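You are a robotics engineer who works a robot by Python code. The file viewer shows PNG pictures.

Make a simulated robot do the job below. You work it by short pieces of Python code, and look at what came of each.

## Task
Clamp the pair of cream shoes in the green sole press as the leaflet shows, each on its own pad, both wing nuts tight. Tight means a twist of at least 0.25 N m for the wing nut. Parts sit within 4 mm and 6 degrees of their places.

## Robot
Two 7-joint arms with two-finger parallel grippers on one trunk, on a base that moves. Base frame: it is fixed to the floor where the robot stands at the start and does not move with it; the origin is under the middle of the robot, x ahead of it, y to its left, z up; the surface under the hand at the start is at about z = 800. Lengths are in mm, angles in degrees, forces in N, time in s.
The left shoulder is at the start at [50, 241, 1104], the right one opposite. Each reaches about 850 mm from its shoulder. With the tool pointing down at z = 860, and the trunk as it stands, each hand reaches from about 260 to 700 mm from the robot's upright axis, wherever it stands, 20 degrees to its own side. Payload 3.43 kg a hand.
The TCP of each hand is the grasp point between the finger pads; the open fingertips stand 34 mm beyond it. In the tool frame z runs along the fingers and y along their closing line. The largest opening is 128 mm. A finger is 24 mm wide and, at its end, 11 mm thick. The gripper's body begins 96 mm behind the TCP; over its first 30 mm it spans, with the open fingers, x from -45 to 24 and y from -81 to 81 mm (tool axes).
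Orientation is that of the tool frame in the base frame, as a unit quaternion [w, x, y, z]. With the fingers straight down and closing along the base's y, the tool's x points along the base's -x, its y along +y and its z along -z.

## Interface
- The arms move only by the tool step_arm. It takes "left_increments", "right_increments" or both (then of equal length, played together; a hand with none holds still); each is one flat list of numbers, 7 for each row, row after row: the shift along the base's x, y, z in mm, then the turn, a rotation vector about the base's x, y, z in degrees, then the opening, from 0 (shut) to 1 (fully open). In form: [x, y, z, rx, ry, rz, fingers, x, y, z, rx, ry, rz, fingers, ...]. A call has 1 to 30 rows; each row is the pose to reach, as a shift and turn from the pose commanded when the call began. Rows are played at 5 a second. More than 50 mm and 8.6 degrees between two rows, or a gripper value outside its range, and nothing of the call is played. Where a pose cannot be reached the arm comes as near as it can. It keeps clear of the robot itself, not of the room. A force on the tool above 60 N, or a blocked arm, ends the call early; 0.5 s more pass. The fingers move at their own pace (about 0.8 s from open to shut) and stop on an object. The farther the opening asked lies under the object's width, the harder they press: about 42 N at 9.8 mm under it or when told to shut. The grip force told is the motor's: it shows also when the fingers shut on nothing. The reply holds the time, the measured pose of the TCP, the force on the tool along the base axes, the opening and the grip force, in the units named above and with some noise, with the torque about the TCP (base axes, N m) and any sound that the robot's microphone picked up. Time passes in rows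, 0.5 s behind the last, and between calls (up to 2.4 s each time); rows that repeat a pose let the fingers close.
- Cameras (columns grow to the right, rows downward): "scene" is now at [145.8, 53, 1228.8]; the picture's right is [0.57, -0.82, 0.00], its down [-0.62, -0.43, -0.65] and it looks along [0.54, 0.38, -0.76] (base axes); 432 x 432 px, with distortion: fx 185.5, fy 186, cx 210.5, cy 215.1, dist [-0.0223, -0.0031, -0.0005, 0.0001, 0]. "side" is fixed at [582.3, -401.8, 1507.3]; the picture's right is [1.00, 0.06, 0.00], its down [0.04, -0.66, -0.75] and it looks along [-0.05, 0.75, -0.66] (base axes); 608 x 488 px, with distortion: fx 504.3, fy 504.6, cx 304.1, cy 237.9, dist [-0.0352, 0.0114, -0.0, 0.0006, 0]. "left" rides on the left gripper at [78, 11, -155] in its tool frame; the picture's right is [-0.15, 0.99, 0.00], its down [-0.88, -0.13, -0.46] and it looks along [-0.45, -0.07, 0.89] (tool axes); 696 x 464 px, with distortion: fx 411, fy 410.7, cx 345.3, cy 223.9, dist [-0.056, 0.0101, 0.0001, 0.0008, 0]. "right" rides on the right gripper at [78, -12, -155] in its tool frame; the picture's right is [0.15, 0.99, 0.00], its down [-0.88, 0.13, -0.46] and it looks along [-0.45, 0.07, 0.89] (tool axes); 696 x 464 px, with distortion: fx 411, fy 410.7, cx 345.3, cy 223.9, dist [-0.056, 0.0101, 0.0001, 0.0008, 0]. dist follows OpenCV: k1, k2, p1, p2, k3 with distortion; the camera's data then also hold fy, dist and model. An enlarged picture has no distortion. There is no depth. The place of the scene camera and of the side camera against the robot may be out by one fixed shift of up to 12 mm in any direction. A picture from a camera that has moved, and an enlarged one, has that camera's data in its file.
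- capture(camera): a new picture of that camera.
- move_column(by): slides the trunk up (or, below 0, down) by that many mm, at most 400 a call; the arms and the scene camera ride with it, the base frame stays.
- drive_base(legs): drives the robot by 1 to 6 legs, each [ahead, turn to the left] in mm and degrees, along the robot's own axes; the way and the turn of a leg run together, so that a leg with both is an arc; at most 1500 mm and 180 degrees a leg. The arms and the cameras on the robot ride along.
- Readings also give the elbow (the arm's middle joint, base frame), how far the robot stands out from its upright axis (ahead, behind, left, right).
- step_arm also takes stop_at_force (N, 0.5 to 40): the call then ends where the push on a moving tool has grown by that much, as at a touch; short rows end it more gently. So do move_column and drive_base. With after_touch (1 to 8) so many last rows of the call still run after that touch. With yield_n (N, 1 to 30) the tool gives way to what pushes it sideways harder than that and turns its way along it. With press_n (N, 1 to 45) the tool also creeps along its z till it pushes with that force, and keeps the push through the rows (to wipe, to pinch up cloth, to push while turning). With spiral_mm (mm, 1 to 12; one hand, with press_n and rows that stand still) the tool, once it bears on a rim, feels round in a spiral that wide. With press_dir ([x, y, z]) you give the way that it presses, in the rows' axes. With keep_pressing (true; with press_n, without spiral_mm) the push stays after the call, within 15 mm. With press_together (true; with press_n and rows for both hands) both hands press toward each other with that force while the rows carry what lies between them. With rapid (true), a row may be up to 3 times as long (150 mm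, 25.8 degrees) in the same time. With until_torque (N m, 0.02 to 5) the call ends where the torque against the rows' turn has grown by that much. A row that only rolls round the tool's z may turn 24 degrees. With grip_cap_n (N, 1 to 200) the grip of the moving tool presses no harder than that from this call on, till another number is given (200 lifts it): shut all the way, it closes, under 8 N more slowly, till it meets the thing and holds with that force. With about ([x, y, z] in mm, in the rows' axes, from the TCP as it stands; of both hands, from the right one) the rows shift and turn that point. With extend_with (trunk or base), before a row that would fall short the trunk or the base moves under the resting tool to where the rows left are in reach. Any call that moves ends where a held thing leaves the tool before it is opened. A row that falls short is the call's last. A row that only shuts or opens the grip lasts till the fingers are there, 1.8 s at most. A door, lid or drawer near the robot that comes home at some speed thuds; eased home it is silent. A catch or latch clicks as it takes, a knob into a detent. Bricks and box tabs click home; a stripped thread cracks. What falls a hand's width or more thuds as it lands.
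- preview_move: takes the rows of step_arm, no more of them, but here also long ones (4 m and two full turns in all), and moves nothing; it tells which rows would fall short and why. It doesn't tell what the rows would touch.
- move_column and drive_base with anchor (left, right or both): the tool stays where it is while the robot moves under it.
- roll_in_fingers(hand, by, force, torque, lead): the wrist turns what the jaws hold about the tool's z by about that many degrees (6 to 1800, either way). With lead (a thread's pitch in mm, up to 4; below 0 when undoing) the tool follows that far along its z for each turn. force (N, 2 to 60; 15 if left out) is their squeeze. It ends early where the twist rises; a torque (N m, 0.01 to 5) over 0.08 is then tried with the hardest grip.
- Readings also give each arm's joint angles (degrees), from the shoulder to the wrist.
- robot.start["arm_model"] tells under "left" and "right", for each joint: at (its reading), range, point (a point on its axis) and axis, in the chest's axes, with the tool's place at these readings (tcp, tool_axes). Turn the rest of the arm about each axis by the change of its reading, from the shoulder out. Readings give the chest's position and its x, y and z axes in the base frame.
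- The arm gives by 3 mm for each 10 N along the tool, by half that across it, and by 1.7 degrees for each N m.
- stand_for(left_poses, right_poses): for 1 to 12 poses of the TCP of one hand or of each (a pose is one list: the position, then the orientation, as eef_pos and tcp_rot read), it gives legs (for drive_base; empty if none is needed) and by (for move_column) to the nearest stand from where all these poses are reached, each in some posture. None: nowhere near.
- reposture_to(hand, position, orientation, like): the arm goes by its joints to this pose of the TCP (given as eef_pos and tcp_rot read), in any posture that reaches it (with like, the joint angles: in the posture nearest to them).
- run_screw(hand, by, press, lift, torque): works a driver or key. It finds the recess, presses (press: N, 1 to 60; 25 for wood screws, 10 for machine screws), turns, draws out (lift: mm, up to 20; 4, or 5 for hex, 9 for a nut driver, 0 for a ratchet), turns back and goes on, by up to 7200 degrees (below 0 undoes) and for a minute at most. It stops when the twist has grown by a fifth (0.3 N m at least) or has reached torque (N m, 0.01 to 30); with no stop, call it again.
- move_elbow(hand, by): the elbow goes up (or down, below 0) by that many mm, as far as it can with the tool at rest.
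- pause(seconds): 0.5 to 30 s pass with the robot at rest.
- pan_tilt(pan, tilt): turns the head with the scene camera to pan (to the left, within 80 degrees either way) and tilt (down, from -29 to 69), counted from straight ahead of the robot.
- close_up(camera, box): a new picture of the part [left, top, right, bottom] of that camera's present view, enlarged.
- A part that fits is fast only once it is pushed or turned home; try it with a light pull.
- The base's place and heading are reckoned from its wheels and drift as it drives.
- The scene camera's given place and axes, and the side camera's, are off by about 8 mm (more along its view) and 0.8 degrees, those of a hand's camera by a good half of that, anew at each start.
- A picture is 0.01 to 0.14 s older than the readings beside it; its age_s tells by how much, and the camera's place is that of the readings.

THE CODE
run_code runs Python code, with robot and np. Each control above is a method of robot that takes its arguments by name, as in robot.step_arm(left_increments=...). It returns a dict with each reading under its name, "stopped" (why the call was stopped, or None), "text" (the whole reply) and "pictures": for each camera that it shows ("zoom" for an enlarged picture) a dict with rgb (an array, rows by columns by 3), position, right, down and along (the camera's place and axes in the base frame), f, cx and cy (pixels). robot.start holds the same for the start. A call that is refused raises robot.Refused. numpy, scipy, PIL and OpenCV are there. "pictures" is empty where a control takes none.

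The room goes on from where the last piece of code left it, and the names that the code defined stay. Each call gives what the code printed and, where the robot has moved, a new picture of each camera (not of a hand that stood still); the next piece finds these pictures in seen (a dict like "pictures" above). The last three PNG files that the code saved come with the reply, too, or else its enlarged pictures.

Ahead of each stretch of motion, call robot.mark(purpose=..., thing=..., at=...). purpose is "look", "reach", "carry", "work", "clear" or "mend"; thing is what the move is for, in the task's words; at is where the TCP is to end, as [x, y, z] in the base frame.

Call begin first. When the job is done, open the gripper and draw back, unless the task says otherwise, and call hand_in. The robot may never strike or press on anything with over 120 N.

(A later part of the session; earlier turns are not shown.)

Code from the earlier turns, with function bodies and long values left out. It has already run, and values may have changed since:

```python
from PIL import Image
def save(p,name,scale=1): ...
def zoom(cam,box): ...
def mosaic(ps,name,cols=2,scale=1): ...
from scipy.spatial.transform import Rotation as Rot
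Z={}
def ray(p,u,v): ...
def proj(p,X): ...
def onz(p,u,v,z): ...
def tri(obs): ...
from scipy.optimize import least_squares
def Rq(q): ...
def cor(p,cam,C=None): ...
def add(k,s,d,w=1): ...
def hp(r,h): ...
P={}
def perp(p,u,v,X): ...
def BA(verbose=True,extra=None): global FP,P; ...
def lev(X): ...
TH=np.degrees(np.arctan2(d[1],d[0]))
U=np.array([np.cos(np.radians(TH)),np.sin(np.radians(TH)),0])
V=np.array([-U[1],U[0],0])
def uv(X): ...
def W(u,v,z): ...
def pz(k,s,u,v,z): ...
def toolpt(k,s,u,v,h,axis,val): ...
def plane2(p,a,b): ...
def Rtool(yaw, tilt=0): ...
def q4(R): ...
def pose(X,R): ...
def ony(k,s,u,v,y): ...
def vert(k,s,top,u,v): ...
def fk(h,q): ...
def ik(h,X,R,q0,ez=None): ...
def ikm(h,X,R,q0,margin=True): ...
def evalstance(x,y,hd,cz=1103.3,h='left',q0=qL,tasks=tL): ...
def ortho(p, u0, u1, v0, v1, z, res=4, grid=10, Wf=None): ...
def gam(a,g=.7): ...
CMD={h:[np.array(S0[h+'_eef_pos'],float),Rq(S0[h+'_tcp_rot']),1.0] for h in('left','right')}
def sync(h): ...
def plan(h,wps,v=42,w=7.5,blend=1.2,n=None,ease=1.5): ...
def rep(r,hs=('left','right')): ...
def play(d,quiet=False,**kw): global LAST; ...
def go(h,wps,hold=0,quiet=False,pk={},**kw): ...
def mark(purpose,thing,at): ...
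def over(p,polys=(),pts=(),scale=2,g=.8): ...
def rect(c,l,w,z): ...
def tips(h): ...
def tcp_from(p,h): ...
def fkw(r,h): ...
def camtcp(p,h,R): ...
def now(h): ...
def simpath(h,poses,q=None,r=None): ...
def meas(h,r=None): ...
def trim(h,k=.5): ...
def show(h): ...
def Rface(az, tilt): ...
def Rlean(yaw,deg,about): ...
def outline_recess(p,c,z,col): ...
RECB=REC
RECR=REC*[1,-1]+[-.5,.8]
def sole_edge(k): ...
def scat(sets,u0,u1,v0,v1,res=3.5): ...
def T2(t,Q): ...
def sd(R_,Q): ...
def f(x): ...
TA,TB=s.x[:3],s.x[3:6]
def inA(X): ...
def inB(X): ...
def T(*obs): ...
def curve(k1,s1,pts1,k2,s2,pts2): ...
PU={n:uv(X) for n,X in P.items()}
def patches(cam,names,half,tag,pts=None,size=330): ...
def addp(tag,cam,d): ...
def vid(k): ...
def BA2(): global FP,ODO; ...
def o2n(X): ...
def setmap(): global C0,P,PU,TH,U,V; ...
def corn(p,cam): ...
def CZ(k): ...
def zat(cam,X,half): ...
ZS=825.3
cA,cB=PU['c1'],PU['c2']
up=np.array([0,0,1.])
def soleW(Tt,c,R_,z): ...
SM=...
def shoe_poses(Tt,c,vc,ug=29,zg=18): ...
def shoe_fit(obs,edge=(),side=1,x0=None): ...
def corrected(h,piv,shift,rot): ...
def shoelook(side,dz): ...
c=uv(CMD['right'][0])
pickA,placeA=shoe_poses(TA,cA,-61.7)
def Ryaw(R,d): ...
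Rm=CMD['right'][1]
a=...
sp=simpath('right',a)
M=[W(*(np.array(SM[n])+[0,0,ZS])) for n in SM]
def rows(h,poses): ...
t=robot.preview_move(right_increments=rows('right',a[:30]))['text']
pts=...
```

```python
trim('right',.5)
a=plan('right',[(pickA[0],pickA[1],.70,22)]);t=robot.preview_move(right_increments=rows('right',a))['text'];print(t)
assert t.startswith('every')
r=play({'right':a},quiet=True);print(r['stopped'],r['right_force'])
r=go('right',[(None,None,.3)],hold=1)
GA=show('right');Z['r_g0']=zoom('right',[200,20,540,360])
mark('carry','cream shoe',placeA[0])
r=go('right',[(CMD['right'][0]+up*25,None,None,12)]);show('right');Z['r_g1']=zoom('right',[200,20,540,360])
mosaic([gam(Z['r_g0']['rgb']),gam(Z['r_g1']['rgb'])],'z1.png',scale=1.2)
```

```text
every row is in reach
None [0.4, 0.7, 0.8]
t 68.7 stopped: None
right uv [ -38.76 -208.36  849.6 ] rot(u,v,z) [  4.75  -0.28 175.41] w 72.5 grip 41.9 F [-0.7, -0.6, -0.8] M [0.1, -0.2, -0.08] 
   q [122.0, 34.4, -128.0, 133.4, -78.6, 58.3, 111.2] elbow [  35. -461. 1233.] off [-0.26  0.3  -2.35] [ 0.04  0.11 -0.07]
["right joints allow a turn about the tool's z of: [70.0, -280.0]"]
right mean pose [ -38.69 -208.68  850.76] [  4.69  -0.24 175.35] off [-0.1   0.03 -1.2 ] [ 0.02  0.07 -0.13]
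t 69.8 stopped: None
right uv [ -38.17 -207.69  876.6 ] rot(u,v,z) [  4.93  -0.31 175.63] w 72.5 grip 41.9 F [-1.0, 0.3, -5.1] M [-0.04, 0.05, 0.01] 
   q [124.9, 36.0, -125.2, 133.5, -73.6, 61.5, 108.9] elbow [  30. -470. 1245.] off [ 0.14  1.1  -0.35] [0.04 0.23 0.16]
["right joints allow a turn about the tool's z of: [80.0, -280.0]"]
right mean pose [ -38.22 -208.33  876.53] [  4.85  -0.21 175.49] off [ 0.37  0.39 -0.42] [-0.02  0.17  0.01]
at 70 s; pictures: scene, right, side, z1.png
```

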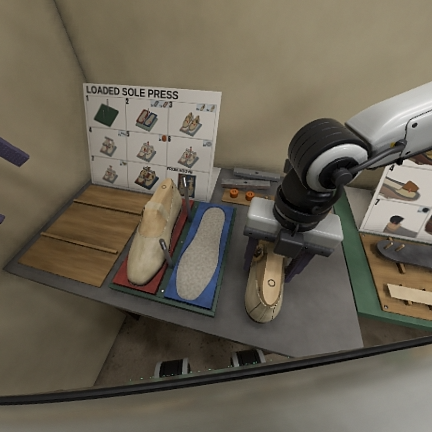

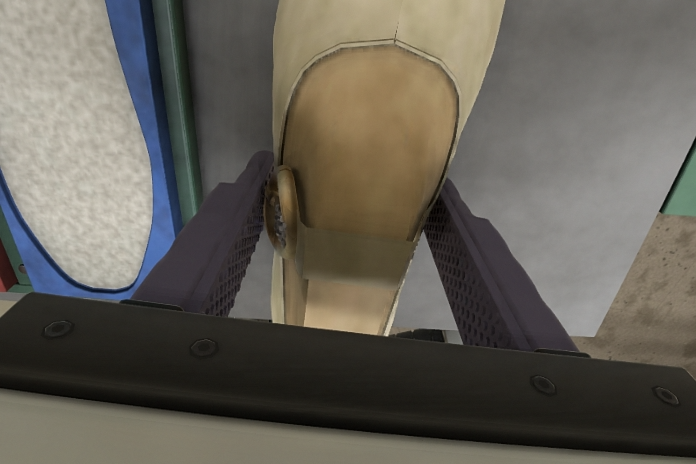

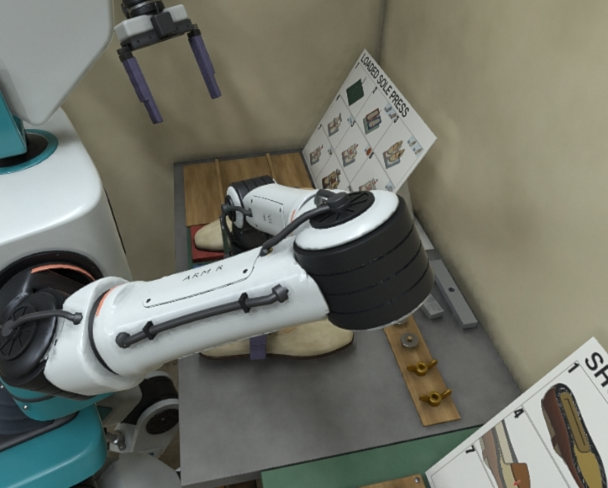

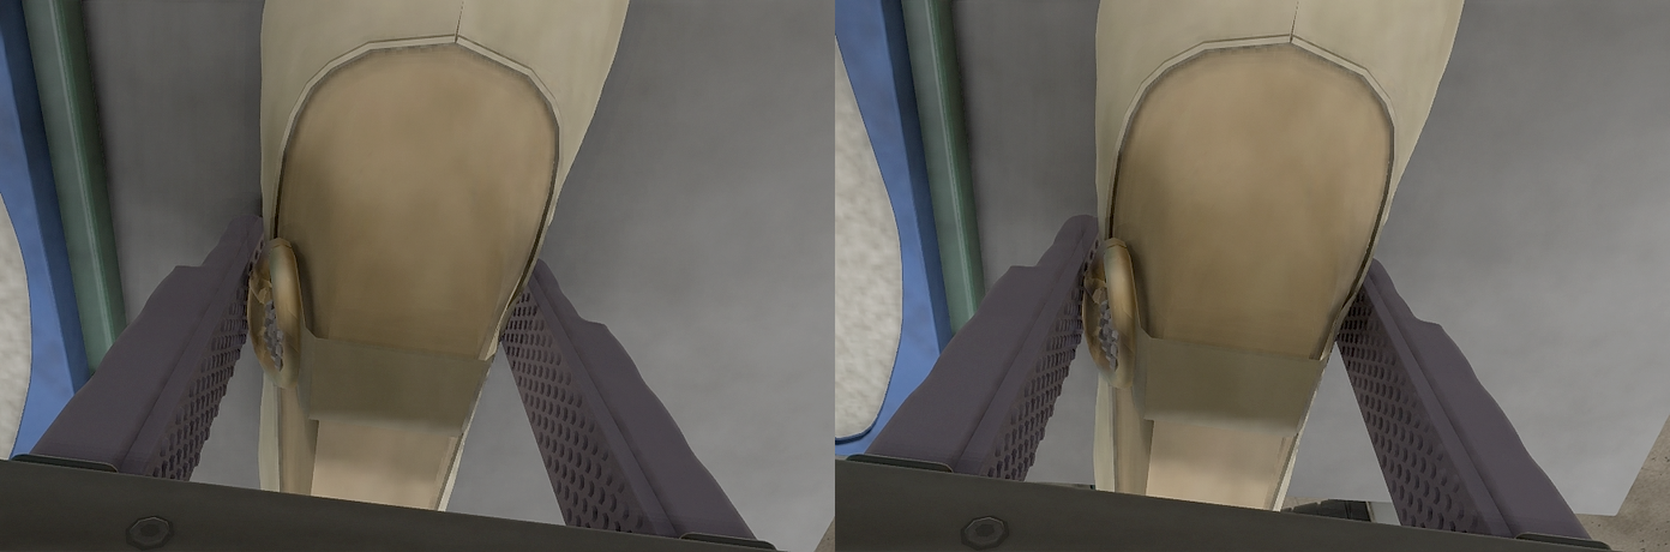

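```python
Rk=pickA[1];pa=uv(placeA[0])
a=plan('right',[(W(-25,-210,908),Ryaw(Rk,10),None,25),(W(35,-205,912),Ryaw(Rk,80)),(W(35,-190,912),Ryaw(Rk,160)),(W(pa[0],-90,905),placeA[1],None,30),(placeA[0]+up*9-V*.5,None,None,13)],w=8)
SO=np.array([placeA[1].inv().apply(W(*q,ZS)-placeA[0]) for q in RECB[::10]])
cl=[]
for X,R,g in a:
    Q=uv(X+R.apply(SO));cl.append([np.hypot(Q[:,0]+70,Q[:,1]).min()-5,np.hypot(Q[:,0]-68,Q[:,1]).min()-5,Q[:,0].min(),Q[:,2].min(),Q[:,1].max()])
print(len(a),np.array(cl).round(0)[::3].T)
t=robot.preview_move(right_increments=rows('right',a[:30]))['text'];print(t)
sp=simpath('right',a);print(np.array([s[0] for s in sp]).min(0).round(),np.array([s[0] for s in sp]).max(0).round(),max(s[1] for s in sp))
if t.startswith('every') and np.array(cl)[:,:2].min()>6:
    r=play({'right':a});show('right');shoelook(-1,9)
```

```text
28 [[ 171.  174.  158.  137.   95.   61.   67.   85.   36.   11.]
 [ 168.  133.   92.   53.   43.   77.  114.  126.   52.   26.]
 [-137. -110.  -74.  -29.   -7.  -43.  -88. -117. -131. -131.]
 [ 834.  857.  858.  860.  860.  860.  860.  859.  851.  834.]
 [-170. -138.  -90.  -57.  -43.  -47.  -71.  -90.  -40.  -15.]]
every row is in reach
[  87.   18. -123.  102.  -91.   64.  -75.] [126.  42. -78. 133. -69. 102. 105.] 0.0008653725805689554
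t 75.9 stopped: None
right uv [ 27.55 -62.08 884.5 ] rot(u,v,z) [ 0.16 -3.14 -0.26] w 72.5 grip 41.9 F [0.3, 0.9, -4.8] M [0.0, -0.09, -0.03] 
   q [106.5, 16.2, -105.7, 102.4, -79.6, 76.8, -76.1] elbow [  64. -353. 1188.] off [ 0.29  0.2  -1.75] [ 0.19 -0.1  -0.26]
["right joints allow a turn about the tool's z of: [280.0, -90.0]"]
right mean pose [ 27.81 -61.71 884.58] [ 0.17 -3.05 -0.4 ] off [ 0.59  0.49 -1.68] [ 0.18 -0.   -0.39]
at 76 s; pictures: scene, right, side, z1.png, z2.png
```

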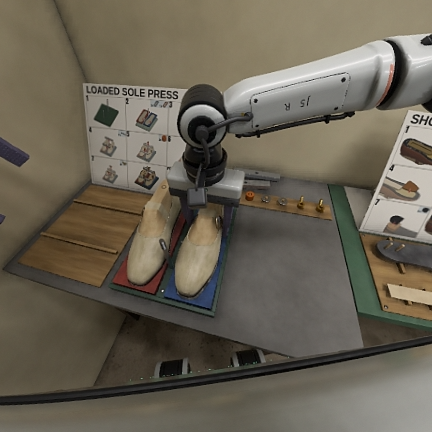

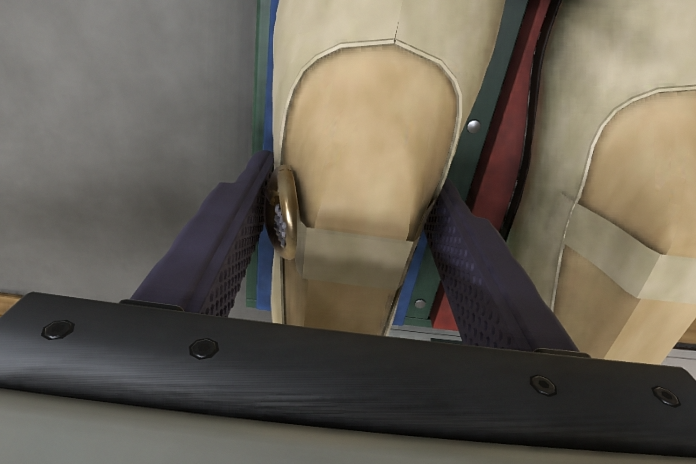

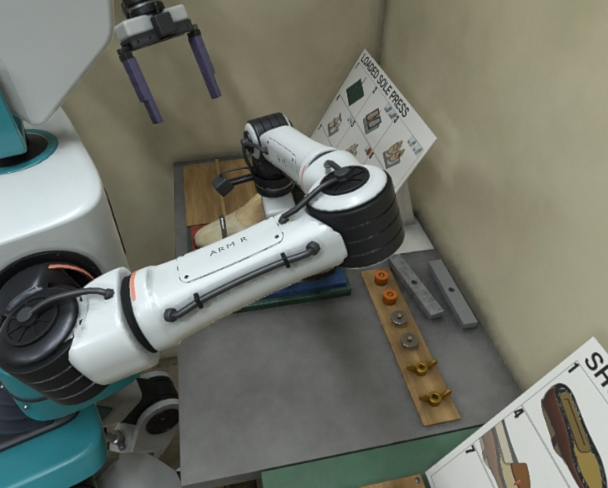

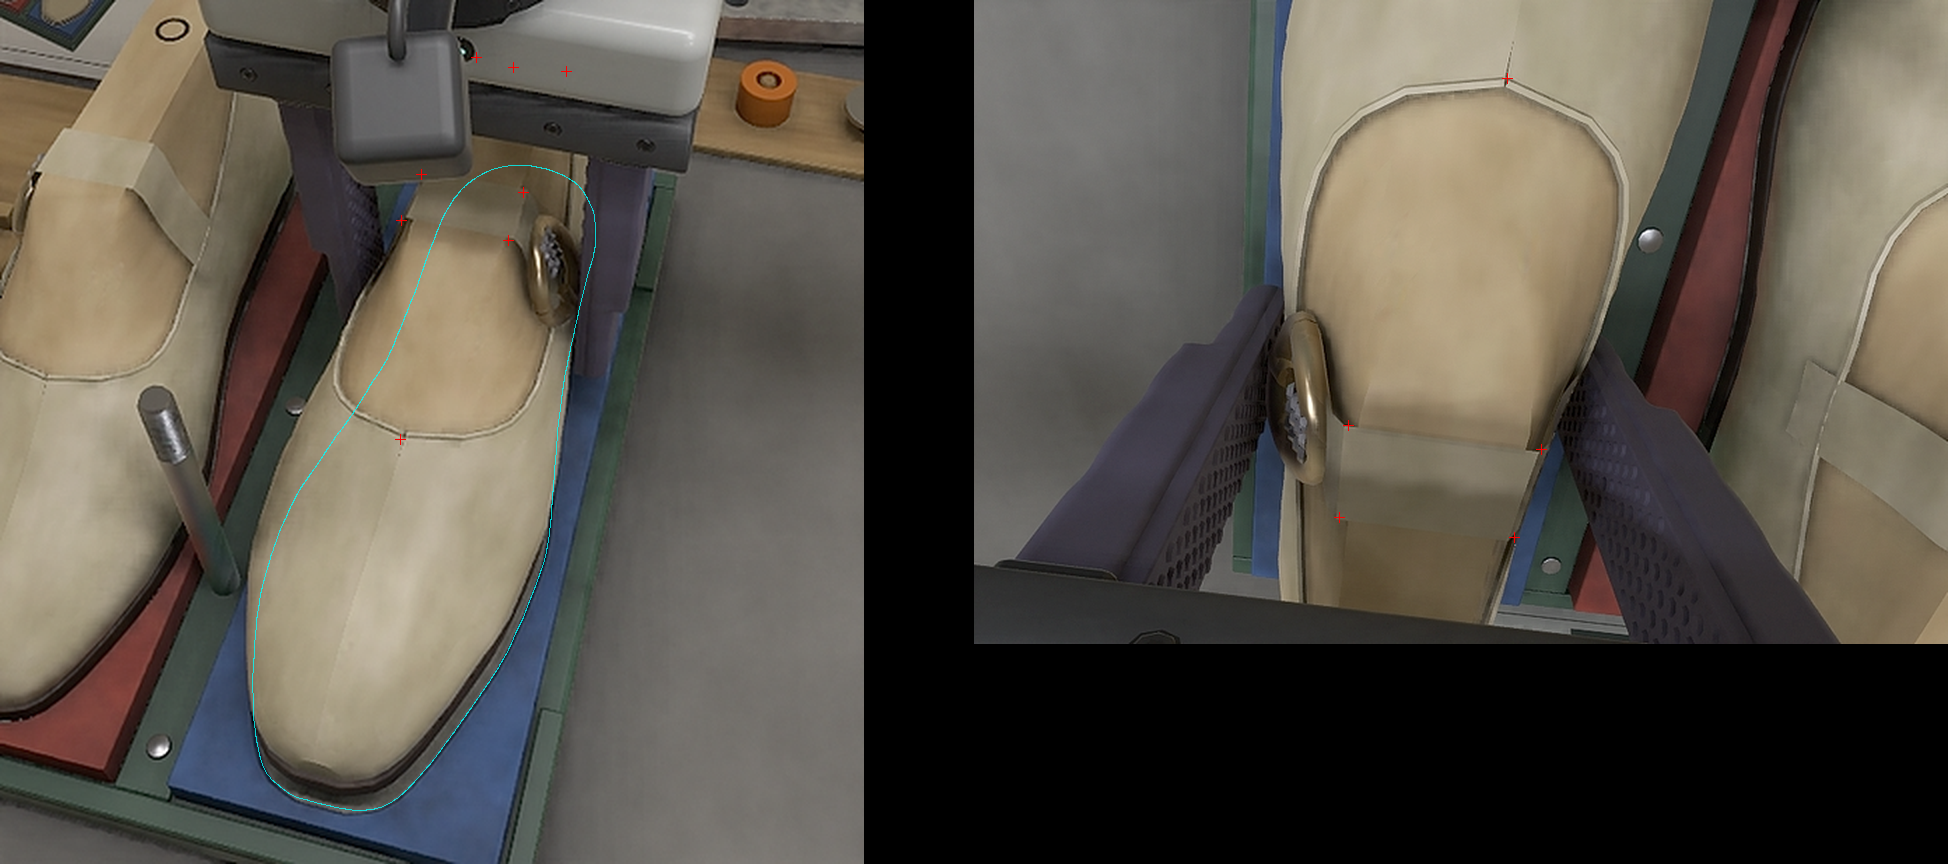

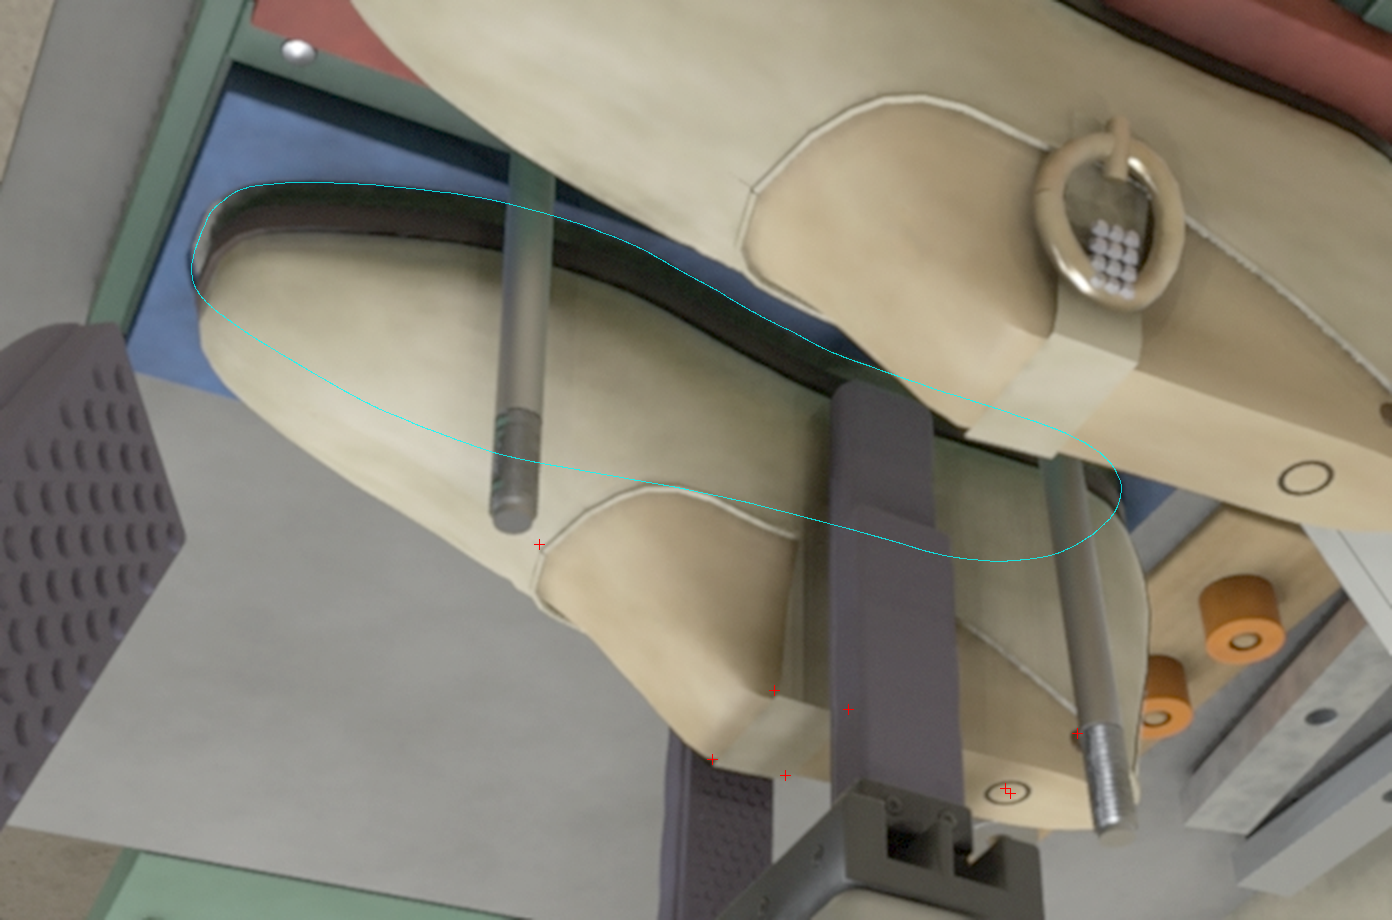

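```python
x,Tf=shoe_fit([('c_1',2,'v',405,435),('c_1',2,'fo',510,237),('c_1',2,'fi',405,218),('c_1',2,'ro',525,192),
 ('r_1',1.4,'v',1505-974,82),('r_1',1.4,'fo',1347-974,426),('r_1',1.4,'fi',1539-974,451),('r_1',1.4,'ro',1338-974,518),('r_1',1.4,'ri',1513-974,541),
 ('l_1',2,'v',542,552),('l_1',2,'c',1007,793),('l_1',2,'fo',712,765),('l_1',2,'fi',777,697)],
 [('l_1',2,[(290,203),(380,205),(460,215)]),('c_1',2,[(280,775),(310,788),(350,794),(385,784),(425,742),(470,682),(510,618),(540,552)])],side=-1)
```

```text
shift [  0.82   1.52 835.24] rot(u,v,z) [ 1.29 -0.15 -0.12] res [ 1.5 -0.1 -0.3 -0.5  0.4  0.3 -0.1  0.6 -0.6 -0.3  0.4 -0.6  0.1 -0.8  0.5 -0.7  0.2 -0.6 -0.2  1.1  0.2 -0.2 -0.3  0.4  0.3 -0.   0.2 -0.1  0.2  0.3  0.1
  0.6  1.   1.   0.7  0.  -1.1]
toe [  0.84   1.8  835.01] heel [  0.82   1.25 835.53]
at 76 s; pictures: none, as the robot has not moved
```

```python
tg=np.roll(RECB,-3,0)-np.roll(RECB,3,0);nn=np.c_[-tg[:,1],tg[:,0]];nn/=np.linalg.norm(nn,axis=1)[:,None]
if np.mean(np.sum(nn*(RECB-RECB.mean(0)),1))>0:nn=-nn
SOLEB=RECB+nn*1.07
Z['c_2']=zat('scene',W(-85,-60,830),30);Z['l_2']=zat('left',W(-85,-35,830),58);Z['s_2']=zat('side',W(50,-90,830),70)
pl=[[W(*Tf([*q,0])) for q in SOLEB[::8]],[W(*q,835) for q in SOLEB[::8]]]
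mosaic([over(CZ('c_2'),pl,[],2.2,.55),over(CZ('l_2'),pl,[],1.4,.45)],'z1.png');Image.fromarray(over(CZ('s_2'),pl,[],1.5,.55)).save('z2.png')
```

```text
at 76 s; pictures: z1.png, z2.png
```

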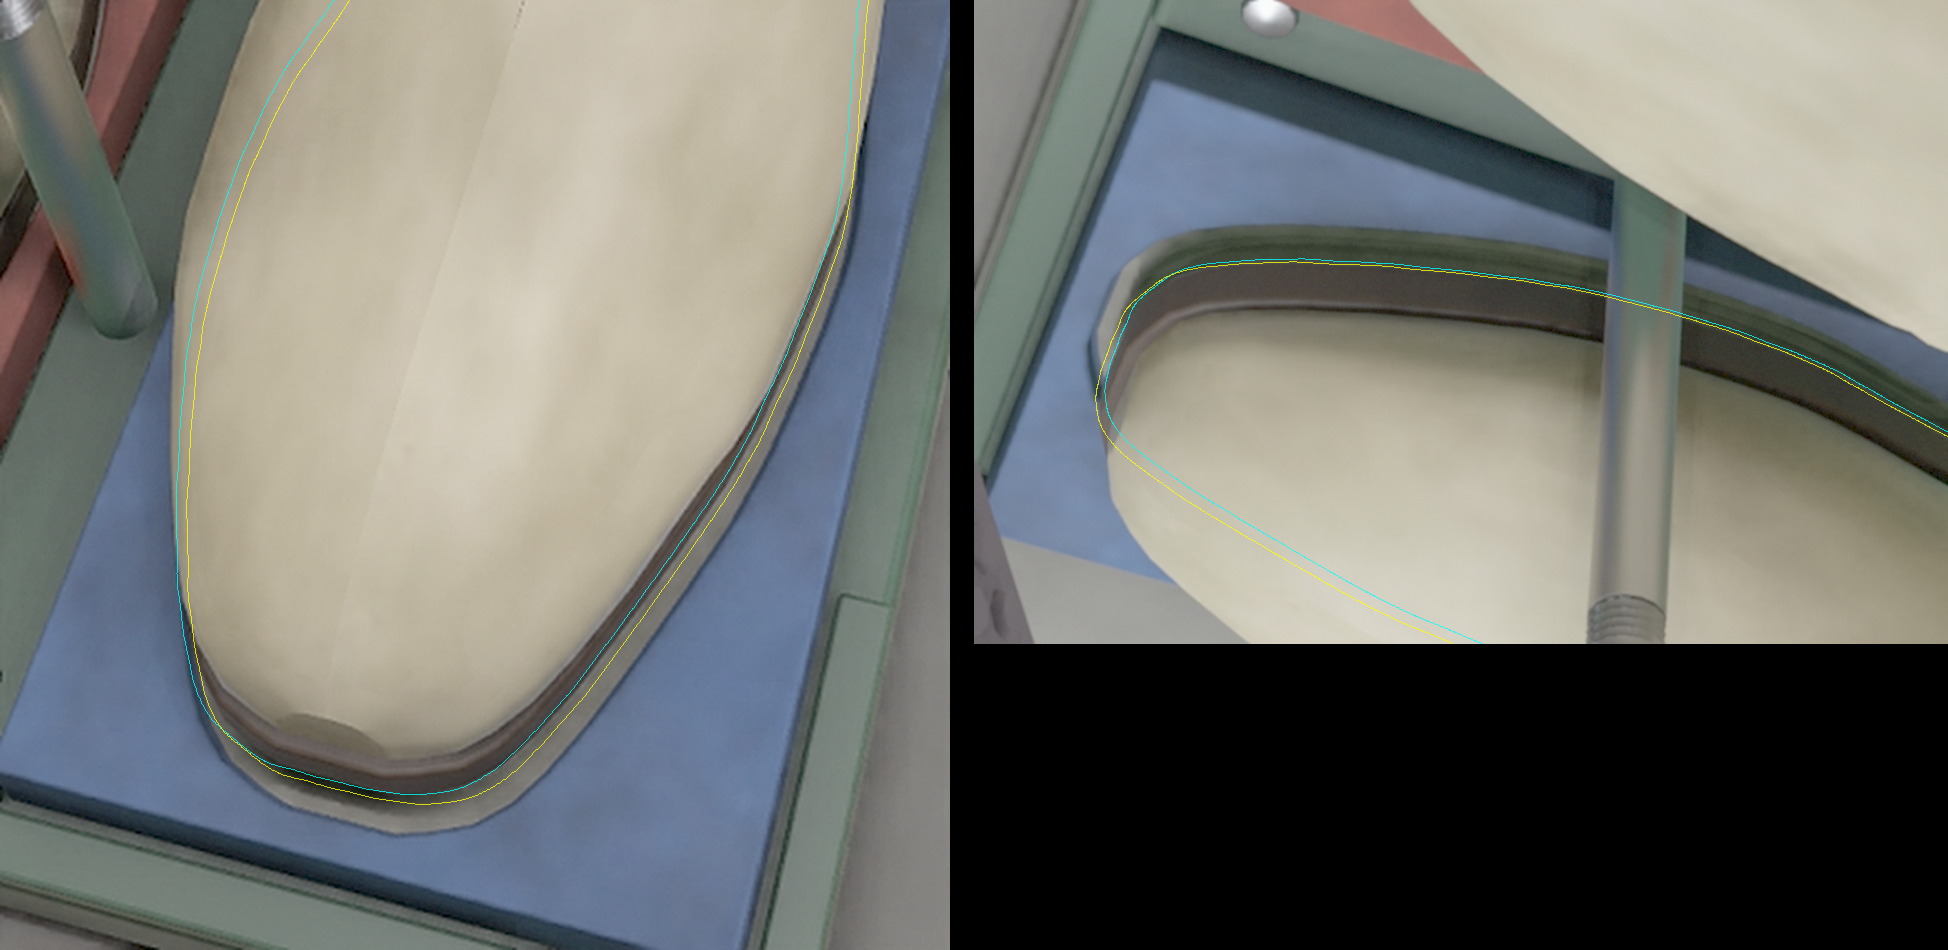

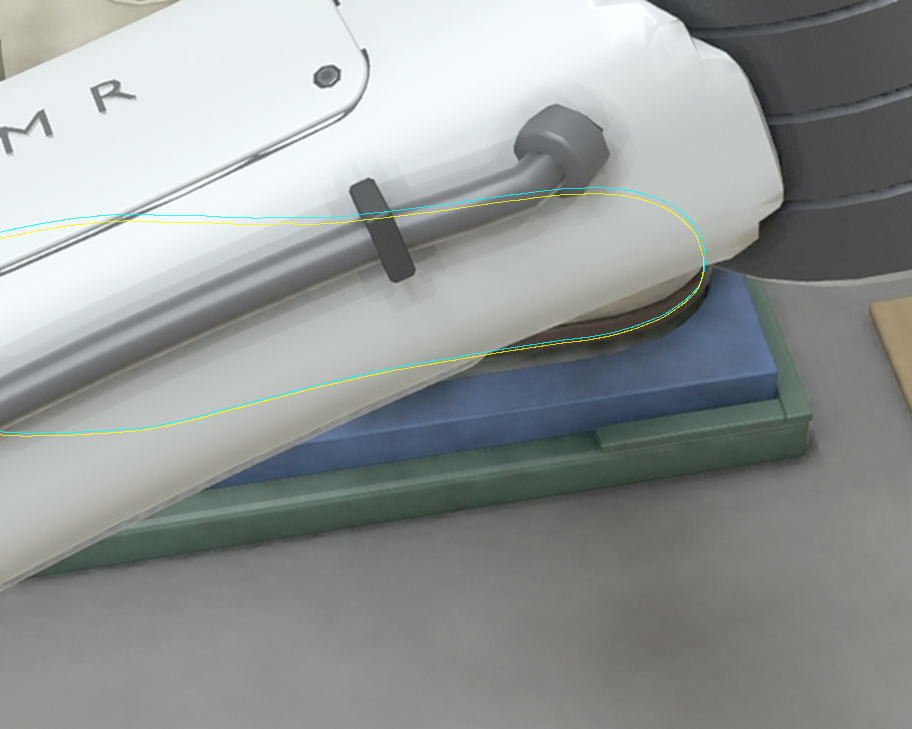

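```python
X,R=corrected('right',(0,-60,835),(-1.3,-.8,0),(-.5,0,.12))
r=go('right',[(X-up*2,R,None,2),(X-up*11.5,None,None,2.5)],hold=1)
show('right');shoelook(-1,0)
```

```text
t 77.5 stopped: None
right uv [ 24.37 -61.94 875.7 ] rot(u,v,z) [-0.17 -2.98  0.19] w 72.5 grip 42.0 F [-0.2, -2.5, 1.1] M [0.13, -0.14, -0.04] 
   q [105.6, 15.7, -106.2, 102.4, -80.4, 76.4, -76.1] elbow [  62. -351. 1187.] off [-1.64  0.13  0.93] [0.31 0.1  0.07]
["right joints allow a turn about the tool's z of: [280.0, -90.0]"]
right mean pose [ 24.9  -61.88 876.34] [-0.2  -2.98  0.13] off [-1.03  0.62  1.57] [0.28 0.1  0.  ]
at 78 s; pictures: scene, right, side, z1.png, z2.png
```

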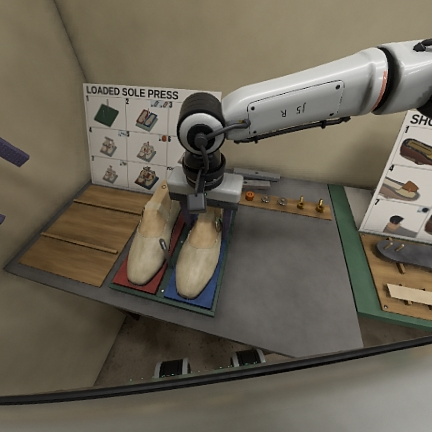

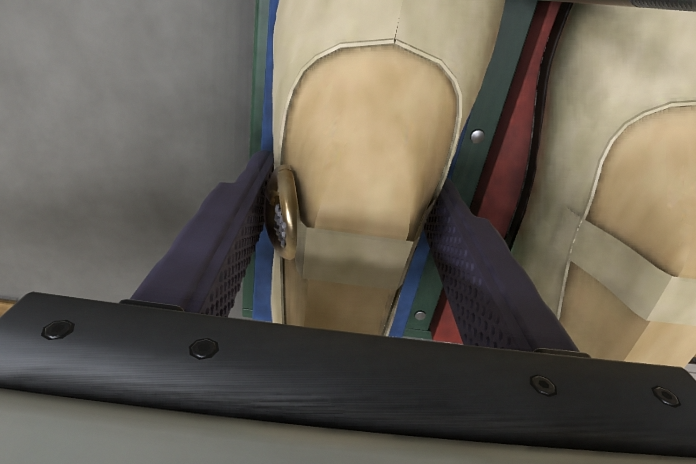

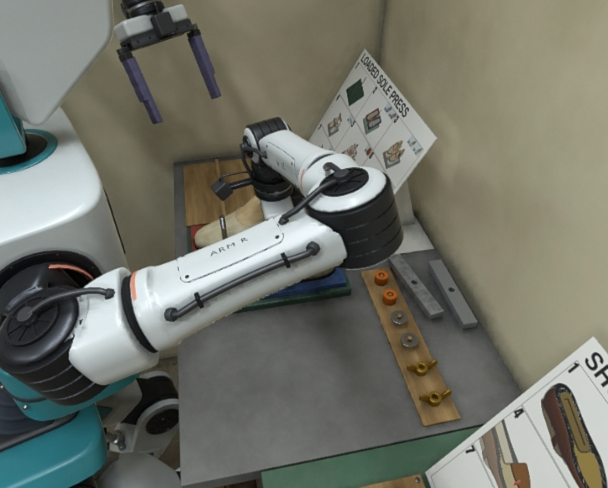

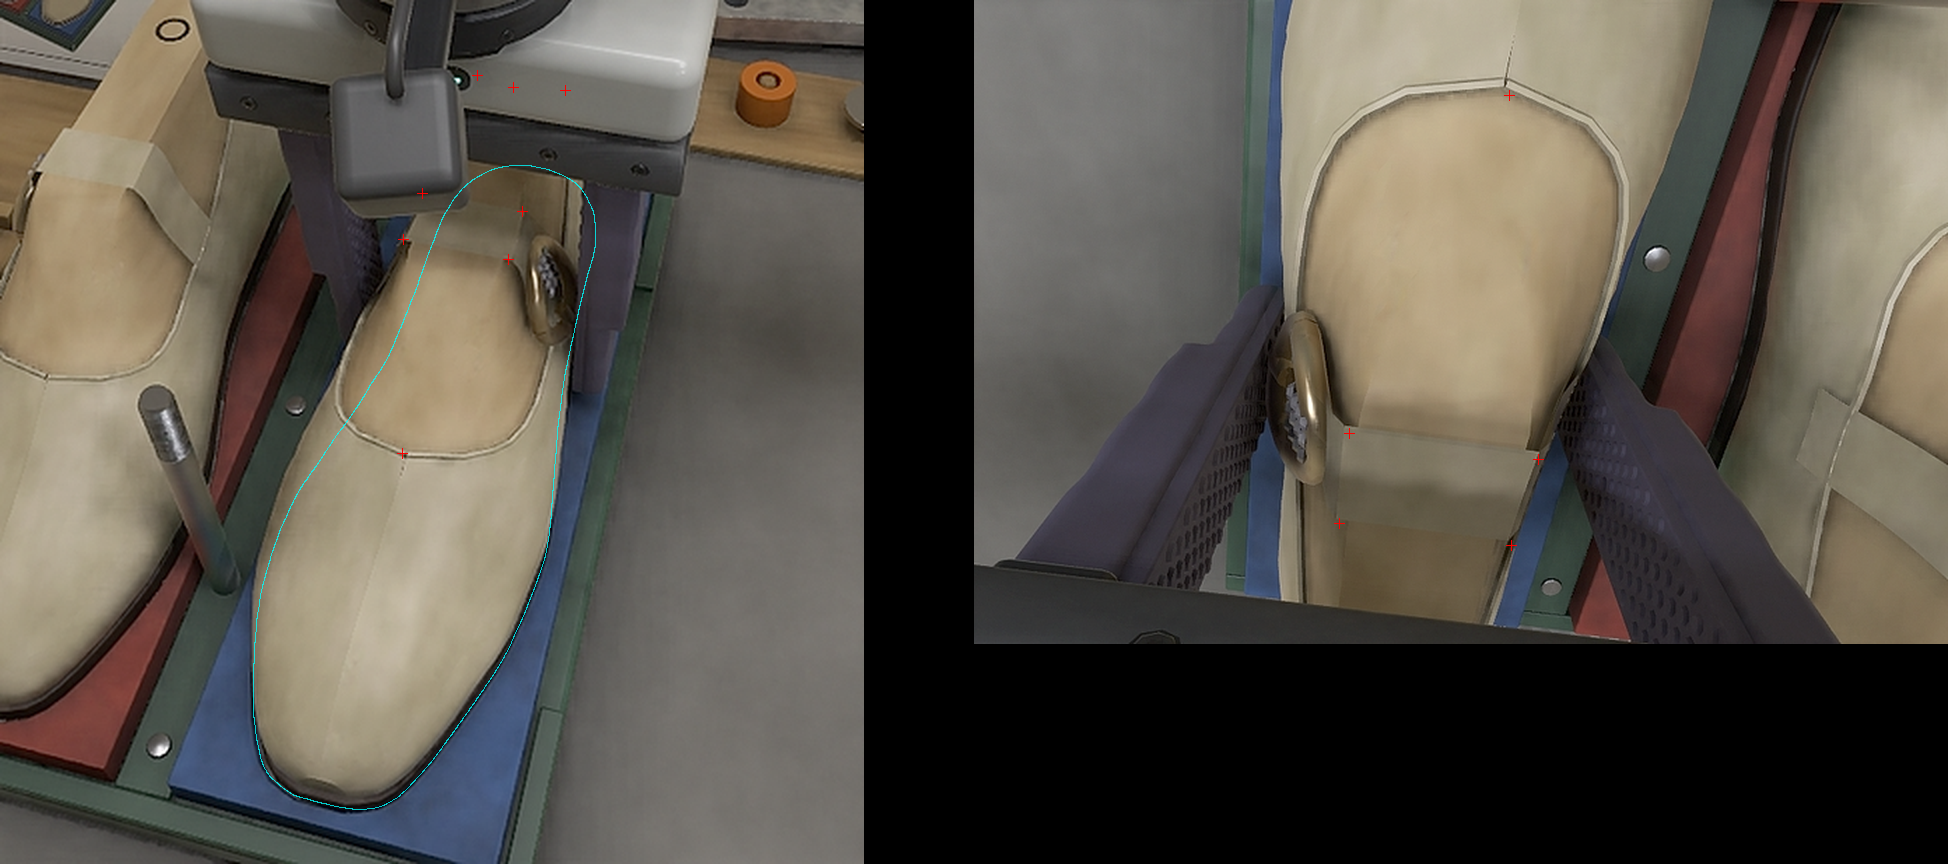

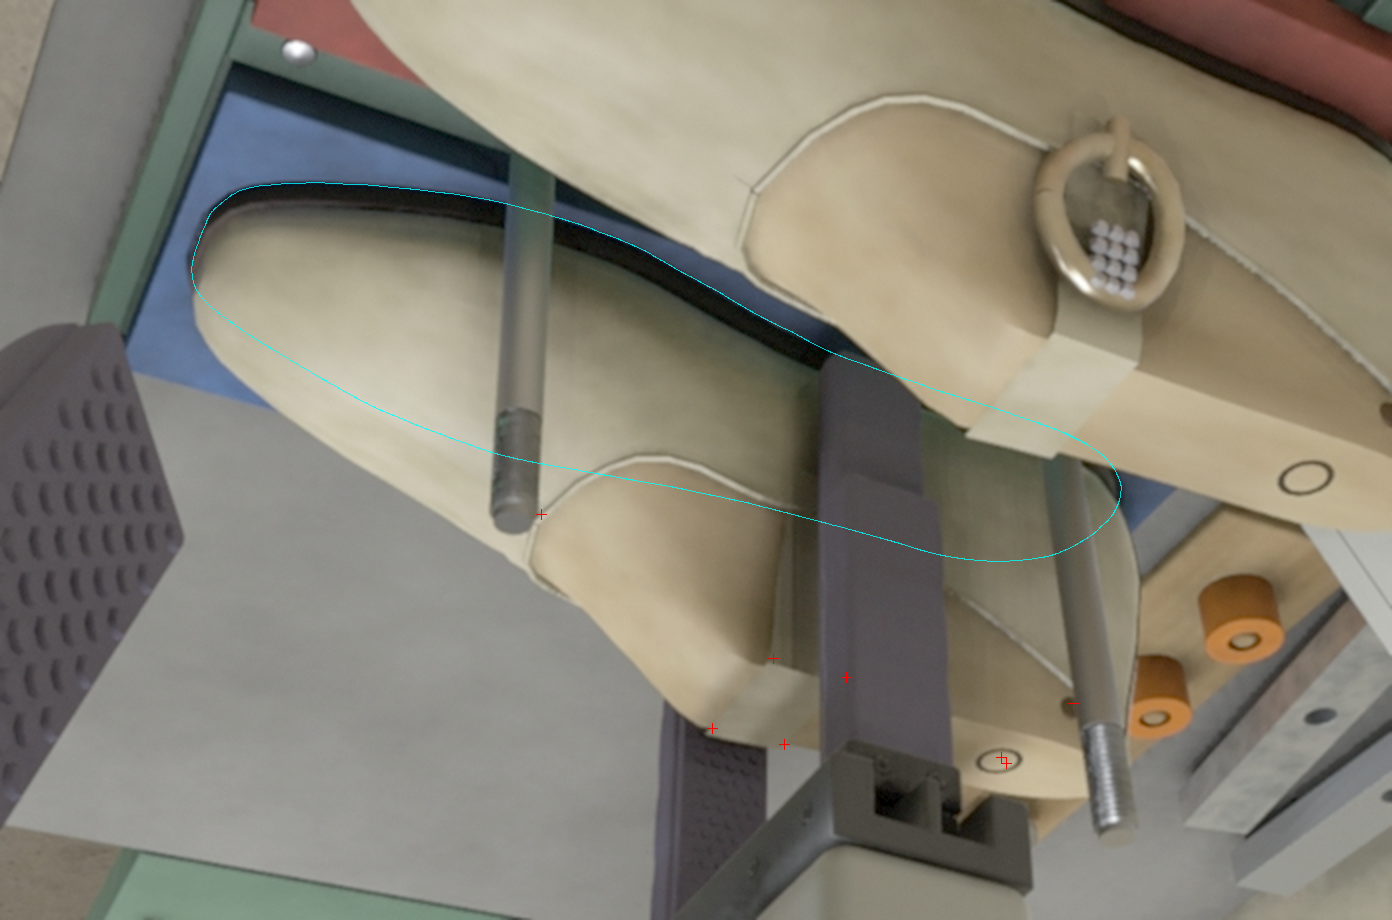

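```python
mark('clear','cream shoe on the blue pad',CMD['right'][0]+up*100)
r=go('right',[(CMD['right'][0]+up*1.5,None,.66)],quiet=True)
c=uv(CMD['right'][0])
def Rbar(yaw,lean):  # closing across the bar; camera on the +v side; hand leaning to -v
    return Rot.from_euler('z',yaw,degrees=True)*Rot.from_rotvec(U*np.radians(lean))*Rtool(TH-90)
d=(PU['a1']+PU['a2']-PU['a3']-PU['a4'])[:2];YB1=np.degrees(np.arctan2(-d[0],d[1]));print(YB1,PU['h1'])
RB1=Rbar(YB1,10);print('tool z',RB1.apply([0,0,1])@np.c_[U,V,up],'tool x',RB1.apply([1,0,0])@np.c_[U,V,up])
hole1=W(PU['h1'][0],PU['h1'][1],815)
XB1=hole1-RB1.apply([0,0,28.5]);print(uv(XB1),[uv(XB1+RB1.apply([a,b,34]))for a in(12,-12) for b in(32,-32)],uv(XB1+RB1.apply([100,-12,-150])))
mark('reach','first bar',XB1)
a=plan('right',[(W(c[0],c[1],968),None,None,35),(W(90,-125,985),Ryaw(CMD['right'][1],-35),.5),(XB1+up*75-V*5,RB1,.34),(XB1+up*32,None,None,18)],w=8.3)
sp=simpath('right',a);print(len(a),np.array([s[0] for s in sp]).min(0).round(),np.array([s[0] for s in sp]).max(0).round(),max(s[1] for s in sp),sp[-1][2])
def hand_pts(X,R,w):
    q=[[a,b*(w/2+15),z] for a in(12,-12) for b in(1,-1) for z in(34,0,-50)]+[[a,b*max(68,w/2+17),z] for a in(25,-25) for b in(1,-1) for z in(-96,-150)]+[[a,b,z] for a in(60,105) for b in(12,-36) for z in(-140,-195)]+[[-45,b,z] for b in(15,-15) for z in(-115,-165)]
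    return uv(X+R.apply(q))
def leafclear(Q):  # distance to the leaning leaflet
    e=np.array([151.5,0,254.3]);L=np.linalg.norm(e);e=e/L;o=np.array([157,0,812.4]);t=np.clip((Q-o)@e,0,L);cp=o+t[:,None]*e;cp[:,1]=np.clip(Q[:,1],-33,403);return np.linalg.norm(Q-cp,axis=1).min()
def check(a):
    H=[hand_pts(X,R,g*128) for X,R,g in a];print('leaflet %.0f wall %.1f lowest %.1f'%(min(leafclear(Q) for Q in H),355-max(Q[:,0].max() for Q in H),min(Q[:,2].min() for Q in H)))
    t=robot.preview_move(right_increments=rows('right',a[:30]))['text']
    if not t.startswith('every'): print(t)
    return t.startswith('every')
if check(a):
    r=play({'right':a});show('right')
    Z['r_1']=zoom('right',[180,40,520,340]);Z['c_1']=zat('scene',W(265,-130,830),45)
    pts=[P[n] for n in('h1','a1','a2','a3','a4','h2','sp1','sp2')]+tips('right')
    mosaic([over(CZ('r_1'),[],pts,1.5),over(CZ('c_1'),[],pts,1.8)],'z1.png')
```

```text
9.142713521649231 [ 265.91 -129.57  821.39]
tool z [-0.03  0.17 -0.98] tool x [-0.16  0.97  0.17]
[ 266.7  -134.45  843.07] [array([ 295.47, -111.87,  811.67]), array([ 232.29, -122.04,  811.67]), array([ 299.23, -135.21,  807.5 ]), array([ 236.04, -145.38,  807.5 ])] [ 243.34  -64.85 1008.15]
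17 [  95.   16. -105.   58.  -79.   78.  -77.] [111.  29. -94. 102. -73.  93. -48.] 0.004742722326372774 [  74.17 -399.29 1128.35]
leaflet 28 wall 13.1 lowest 839.5
t 83.2 stopped: None
right uv [ 265.99 -133.74  872.9 ] rot(u,v,z) [  6.87   8.01 -80.46] w 43.4 grip 0.1 F [-0.5, 1.2, -0.3] M [-0.04, 0.01, 0.01] 
   q [98.2, 24.5, -107.6, 57.6, -68.6, 75.8, -49.2] elbow [  73. -395. 1140.] off [-0.87  0.5  -2.17] [-0.25 -0.16  0.19]
["right joints allow a turn about the tool's z of: [230.0, -120.0]"]
right mean pose [ 265.81 -134.21  873.21] [  6.84   8.16 -80.59] off [-0.88  0.24 -1.85] [-0.22 -0.02  0.07]
at 83 s; pictures: scene, right, side
```

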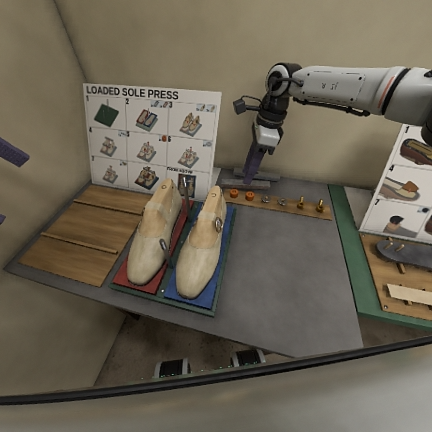

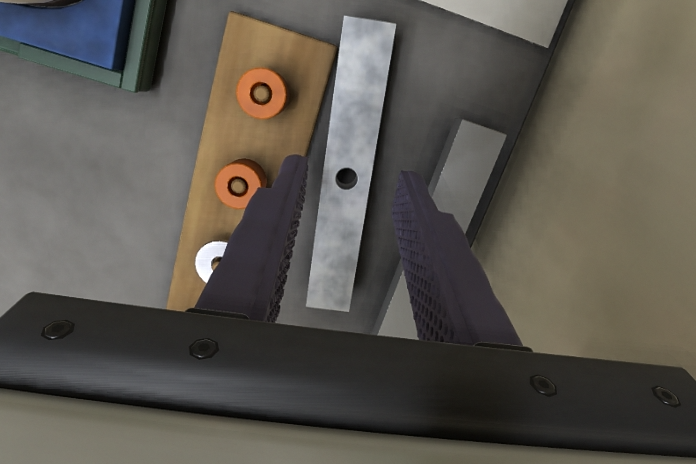

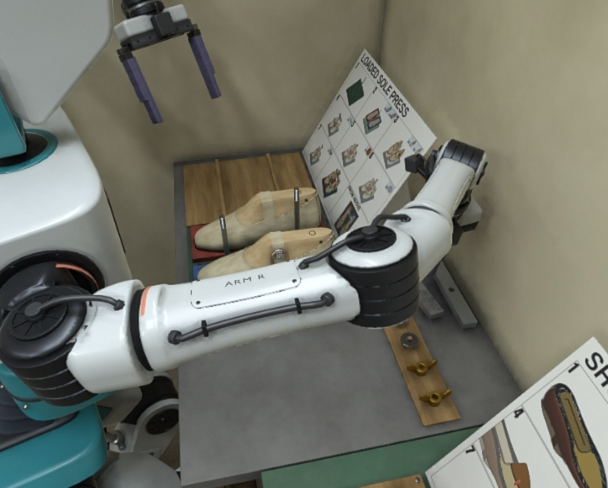

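```python
def hcat(ims,name):
    ims=[Image.fromarray(np.asarray(i).astype(np.uint8)) for i in ims];Wd=sum(i.width for i in ims);M=Image.new('RGB',(Wd,max(i.height for i in ims)));x=0;xs=[]
    for i in ims: M.paste(i,(x,0));xs.append(x);x+=i.width
    M.save(name)
    if len(ims)>1: print(name,'offsets',xs,'width',Wd)
def circ(c,r,n=24): return [np.array(c)+r*(U*np.cos(t)+V*np.sin(t)) for t in np.linspace(0,2*np.pi,n+1)]
Z['r_c_bar']=zoom('right',[200,0,580,320]);Z['r_c_sp']=zoom('right',[190,55,330,215])
hcat([over(CZ('r_c_bar'),[[W(357,v,800) for v in(20,-300)]],pts,1.4),over(CZ('r_c_sp'),[circ(P['sp1'],12.5),circ(P['sp1'],5.5)],[P['sp1'],P['sp2']],1.4)],'z1.png')
```

```text
z1.png offsets [0, 974] width 1948
at 83 s; pictures: z1.png
```

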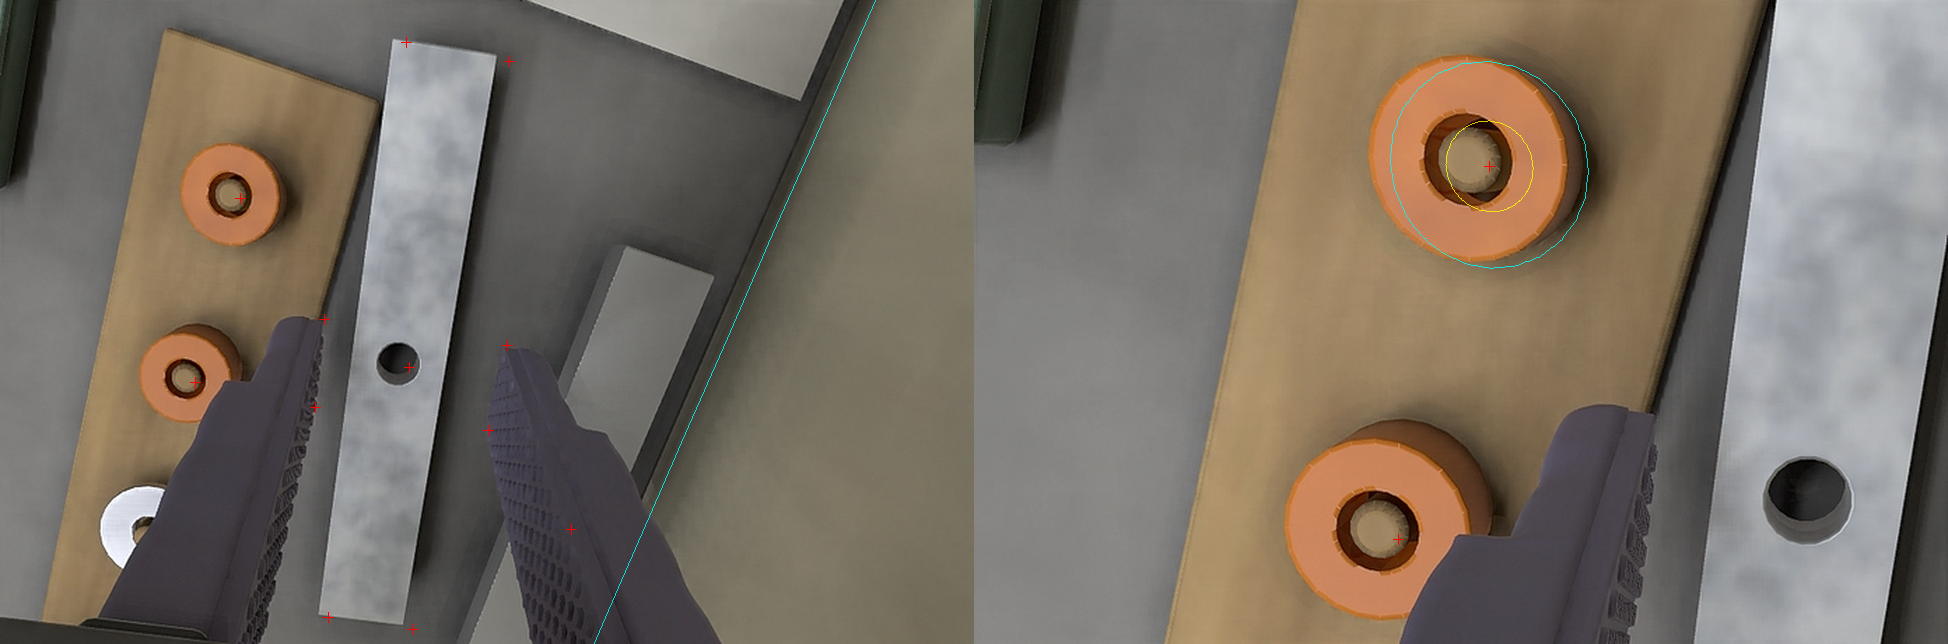

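```python
def fix(obs,h='right',apply=True,sp=3,sr=.2):
    O=[(CZ(k),(u+.5)/s-.5,(v+.5)/s-.5,P[n] if isinstance(n,str) else n) for k,s,n,u,v in obs];x0,R0=tcp_from(Z[obs[0][0]],h)
    Rm=meas(h)[1];dm=(Rm*R0.inv()).as_rotvec(degrees=True)
    def f(x):
        dR=Rot.from_rotvec(x[3:],degrees=True)
        return np.r_[np.concatenate([perp(p,u,v,dR.inv().apply(X-x0-x[:3])+x0) for p,u,v,X in O])/.4,x[:3]/[sp,sp,1.2],(x[3:]-dm)/sr]
    s=least_squares(f,np.zeros(6),loss='soft_l1');X=x0+s.x[:3];R=Rot.from_rotvec(s.x[3:],degrees=True)*R0
    print('hand in map',uv(X),'vs cmd',uv(X)-uv(CMD[h][0]),(R*CMD[h][1].inv()).as_rotvec(degrees=True),'res',(s.fun[:-6]*.4).round(1))
    if apply: CMD[h][0]=X;CMD[h][1]=Rot.concatenate([R,CMD[h][1]]).mean()
    return X,R
k='r_c_bar'
Xf,Rf=fix([(k,1.4,'a1',393,39),(k,1.4,'a2',497,55),(k,1.4,'a3',402,625),(k,1.4,'a4',318,614),(k,1.4,'h1',398,363),(k,1.4,'sp1',231,194),(k,1.4,'sp2',186,378),(k,1.4,'b1',625,245),(k,1.4,'b2',714,273)])
def fixedcam(k,X,R,h='right'):
    p=CZ(k);x0,R0=tcp_from(Z[k],h);dR=R*R0.inv();q=dict(p);q['position']=X+dR.apply(p['position']-x0)
    for a in('right','down','along'):q[a]=dR.apply(p[a])
    return q
q=fixedcam(k,Xf,Rf);print('wall line',[uv(onz(q,u/1.4,v/1.4,800)) for u,v in[(857,0),(745,240),(643,497)]])
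q=fixedcam('r_c_sp',Xf,Rf)
print('spacer',[uv(onz(q,(u-974)/1.4,v/1.4,824.5)) for u,v in[(1370,152),(1566,165),(1424,158),(1513,162),(1440,160),(1503,162)]],'hole',[uv(onz(q,(u-974)/1.4,v/1.4,821.4)) for u,v in[(1762,497),(1854,503)]])
```

```text
hand in map [ 268.78 -134.93  874.15] vs cmd [ 2.09 -0.48 -0.92] [-0.16  0.01 -0.08] res [-0.2  0.3  0.1 -0.4 -0.1  0.1 -0.   0.2 -0.2 -0.   0.5  0.   0.4 -0.1 -0.5  0.2  0.1 -1. ]
wall line [array([355.99,  -2.23, 800.  ]), array([353.6 , -68.64, 800.  ]), array([ 356.11, -151.8 ,  800.  ])]
spacer [array([ 199.57, -103.14,  824.5 ]), array([223.45, -97.26, 824.5 ]), array([ 206.2 , -101.81,  824.5 ]), array([216.99, -98.92, 824.5 ]), array([ 208.17, -101.44,  824.5 ]), array([215.79, -99.3 , 824.5 ])] hole [array([ 259.77, -131.17,  821.4 ]), array([ 272.05, -128.24,  821.4 ])]
at 83 s; pictures: none, as the robot has not moved
```

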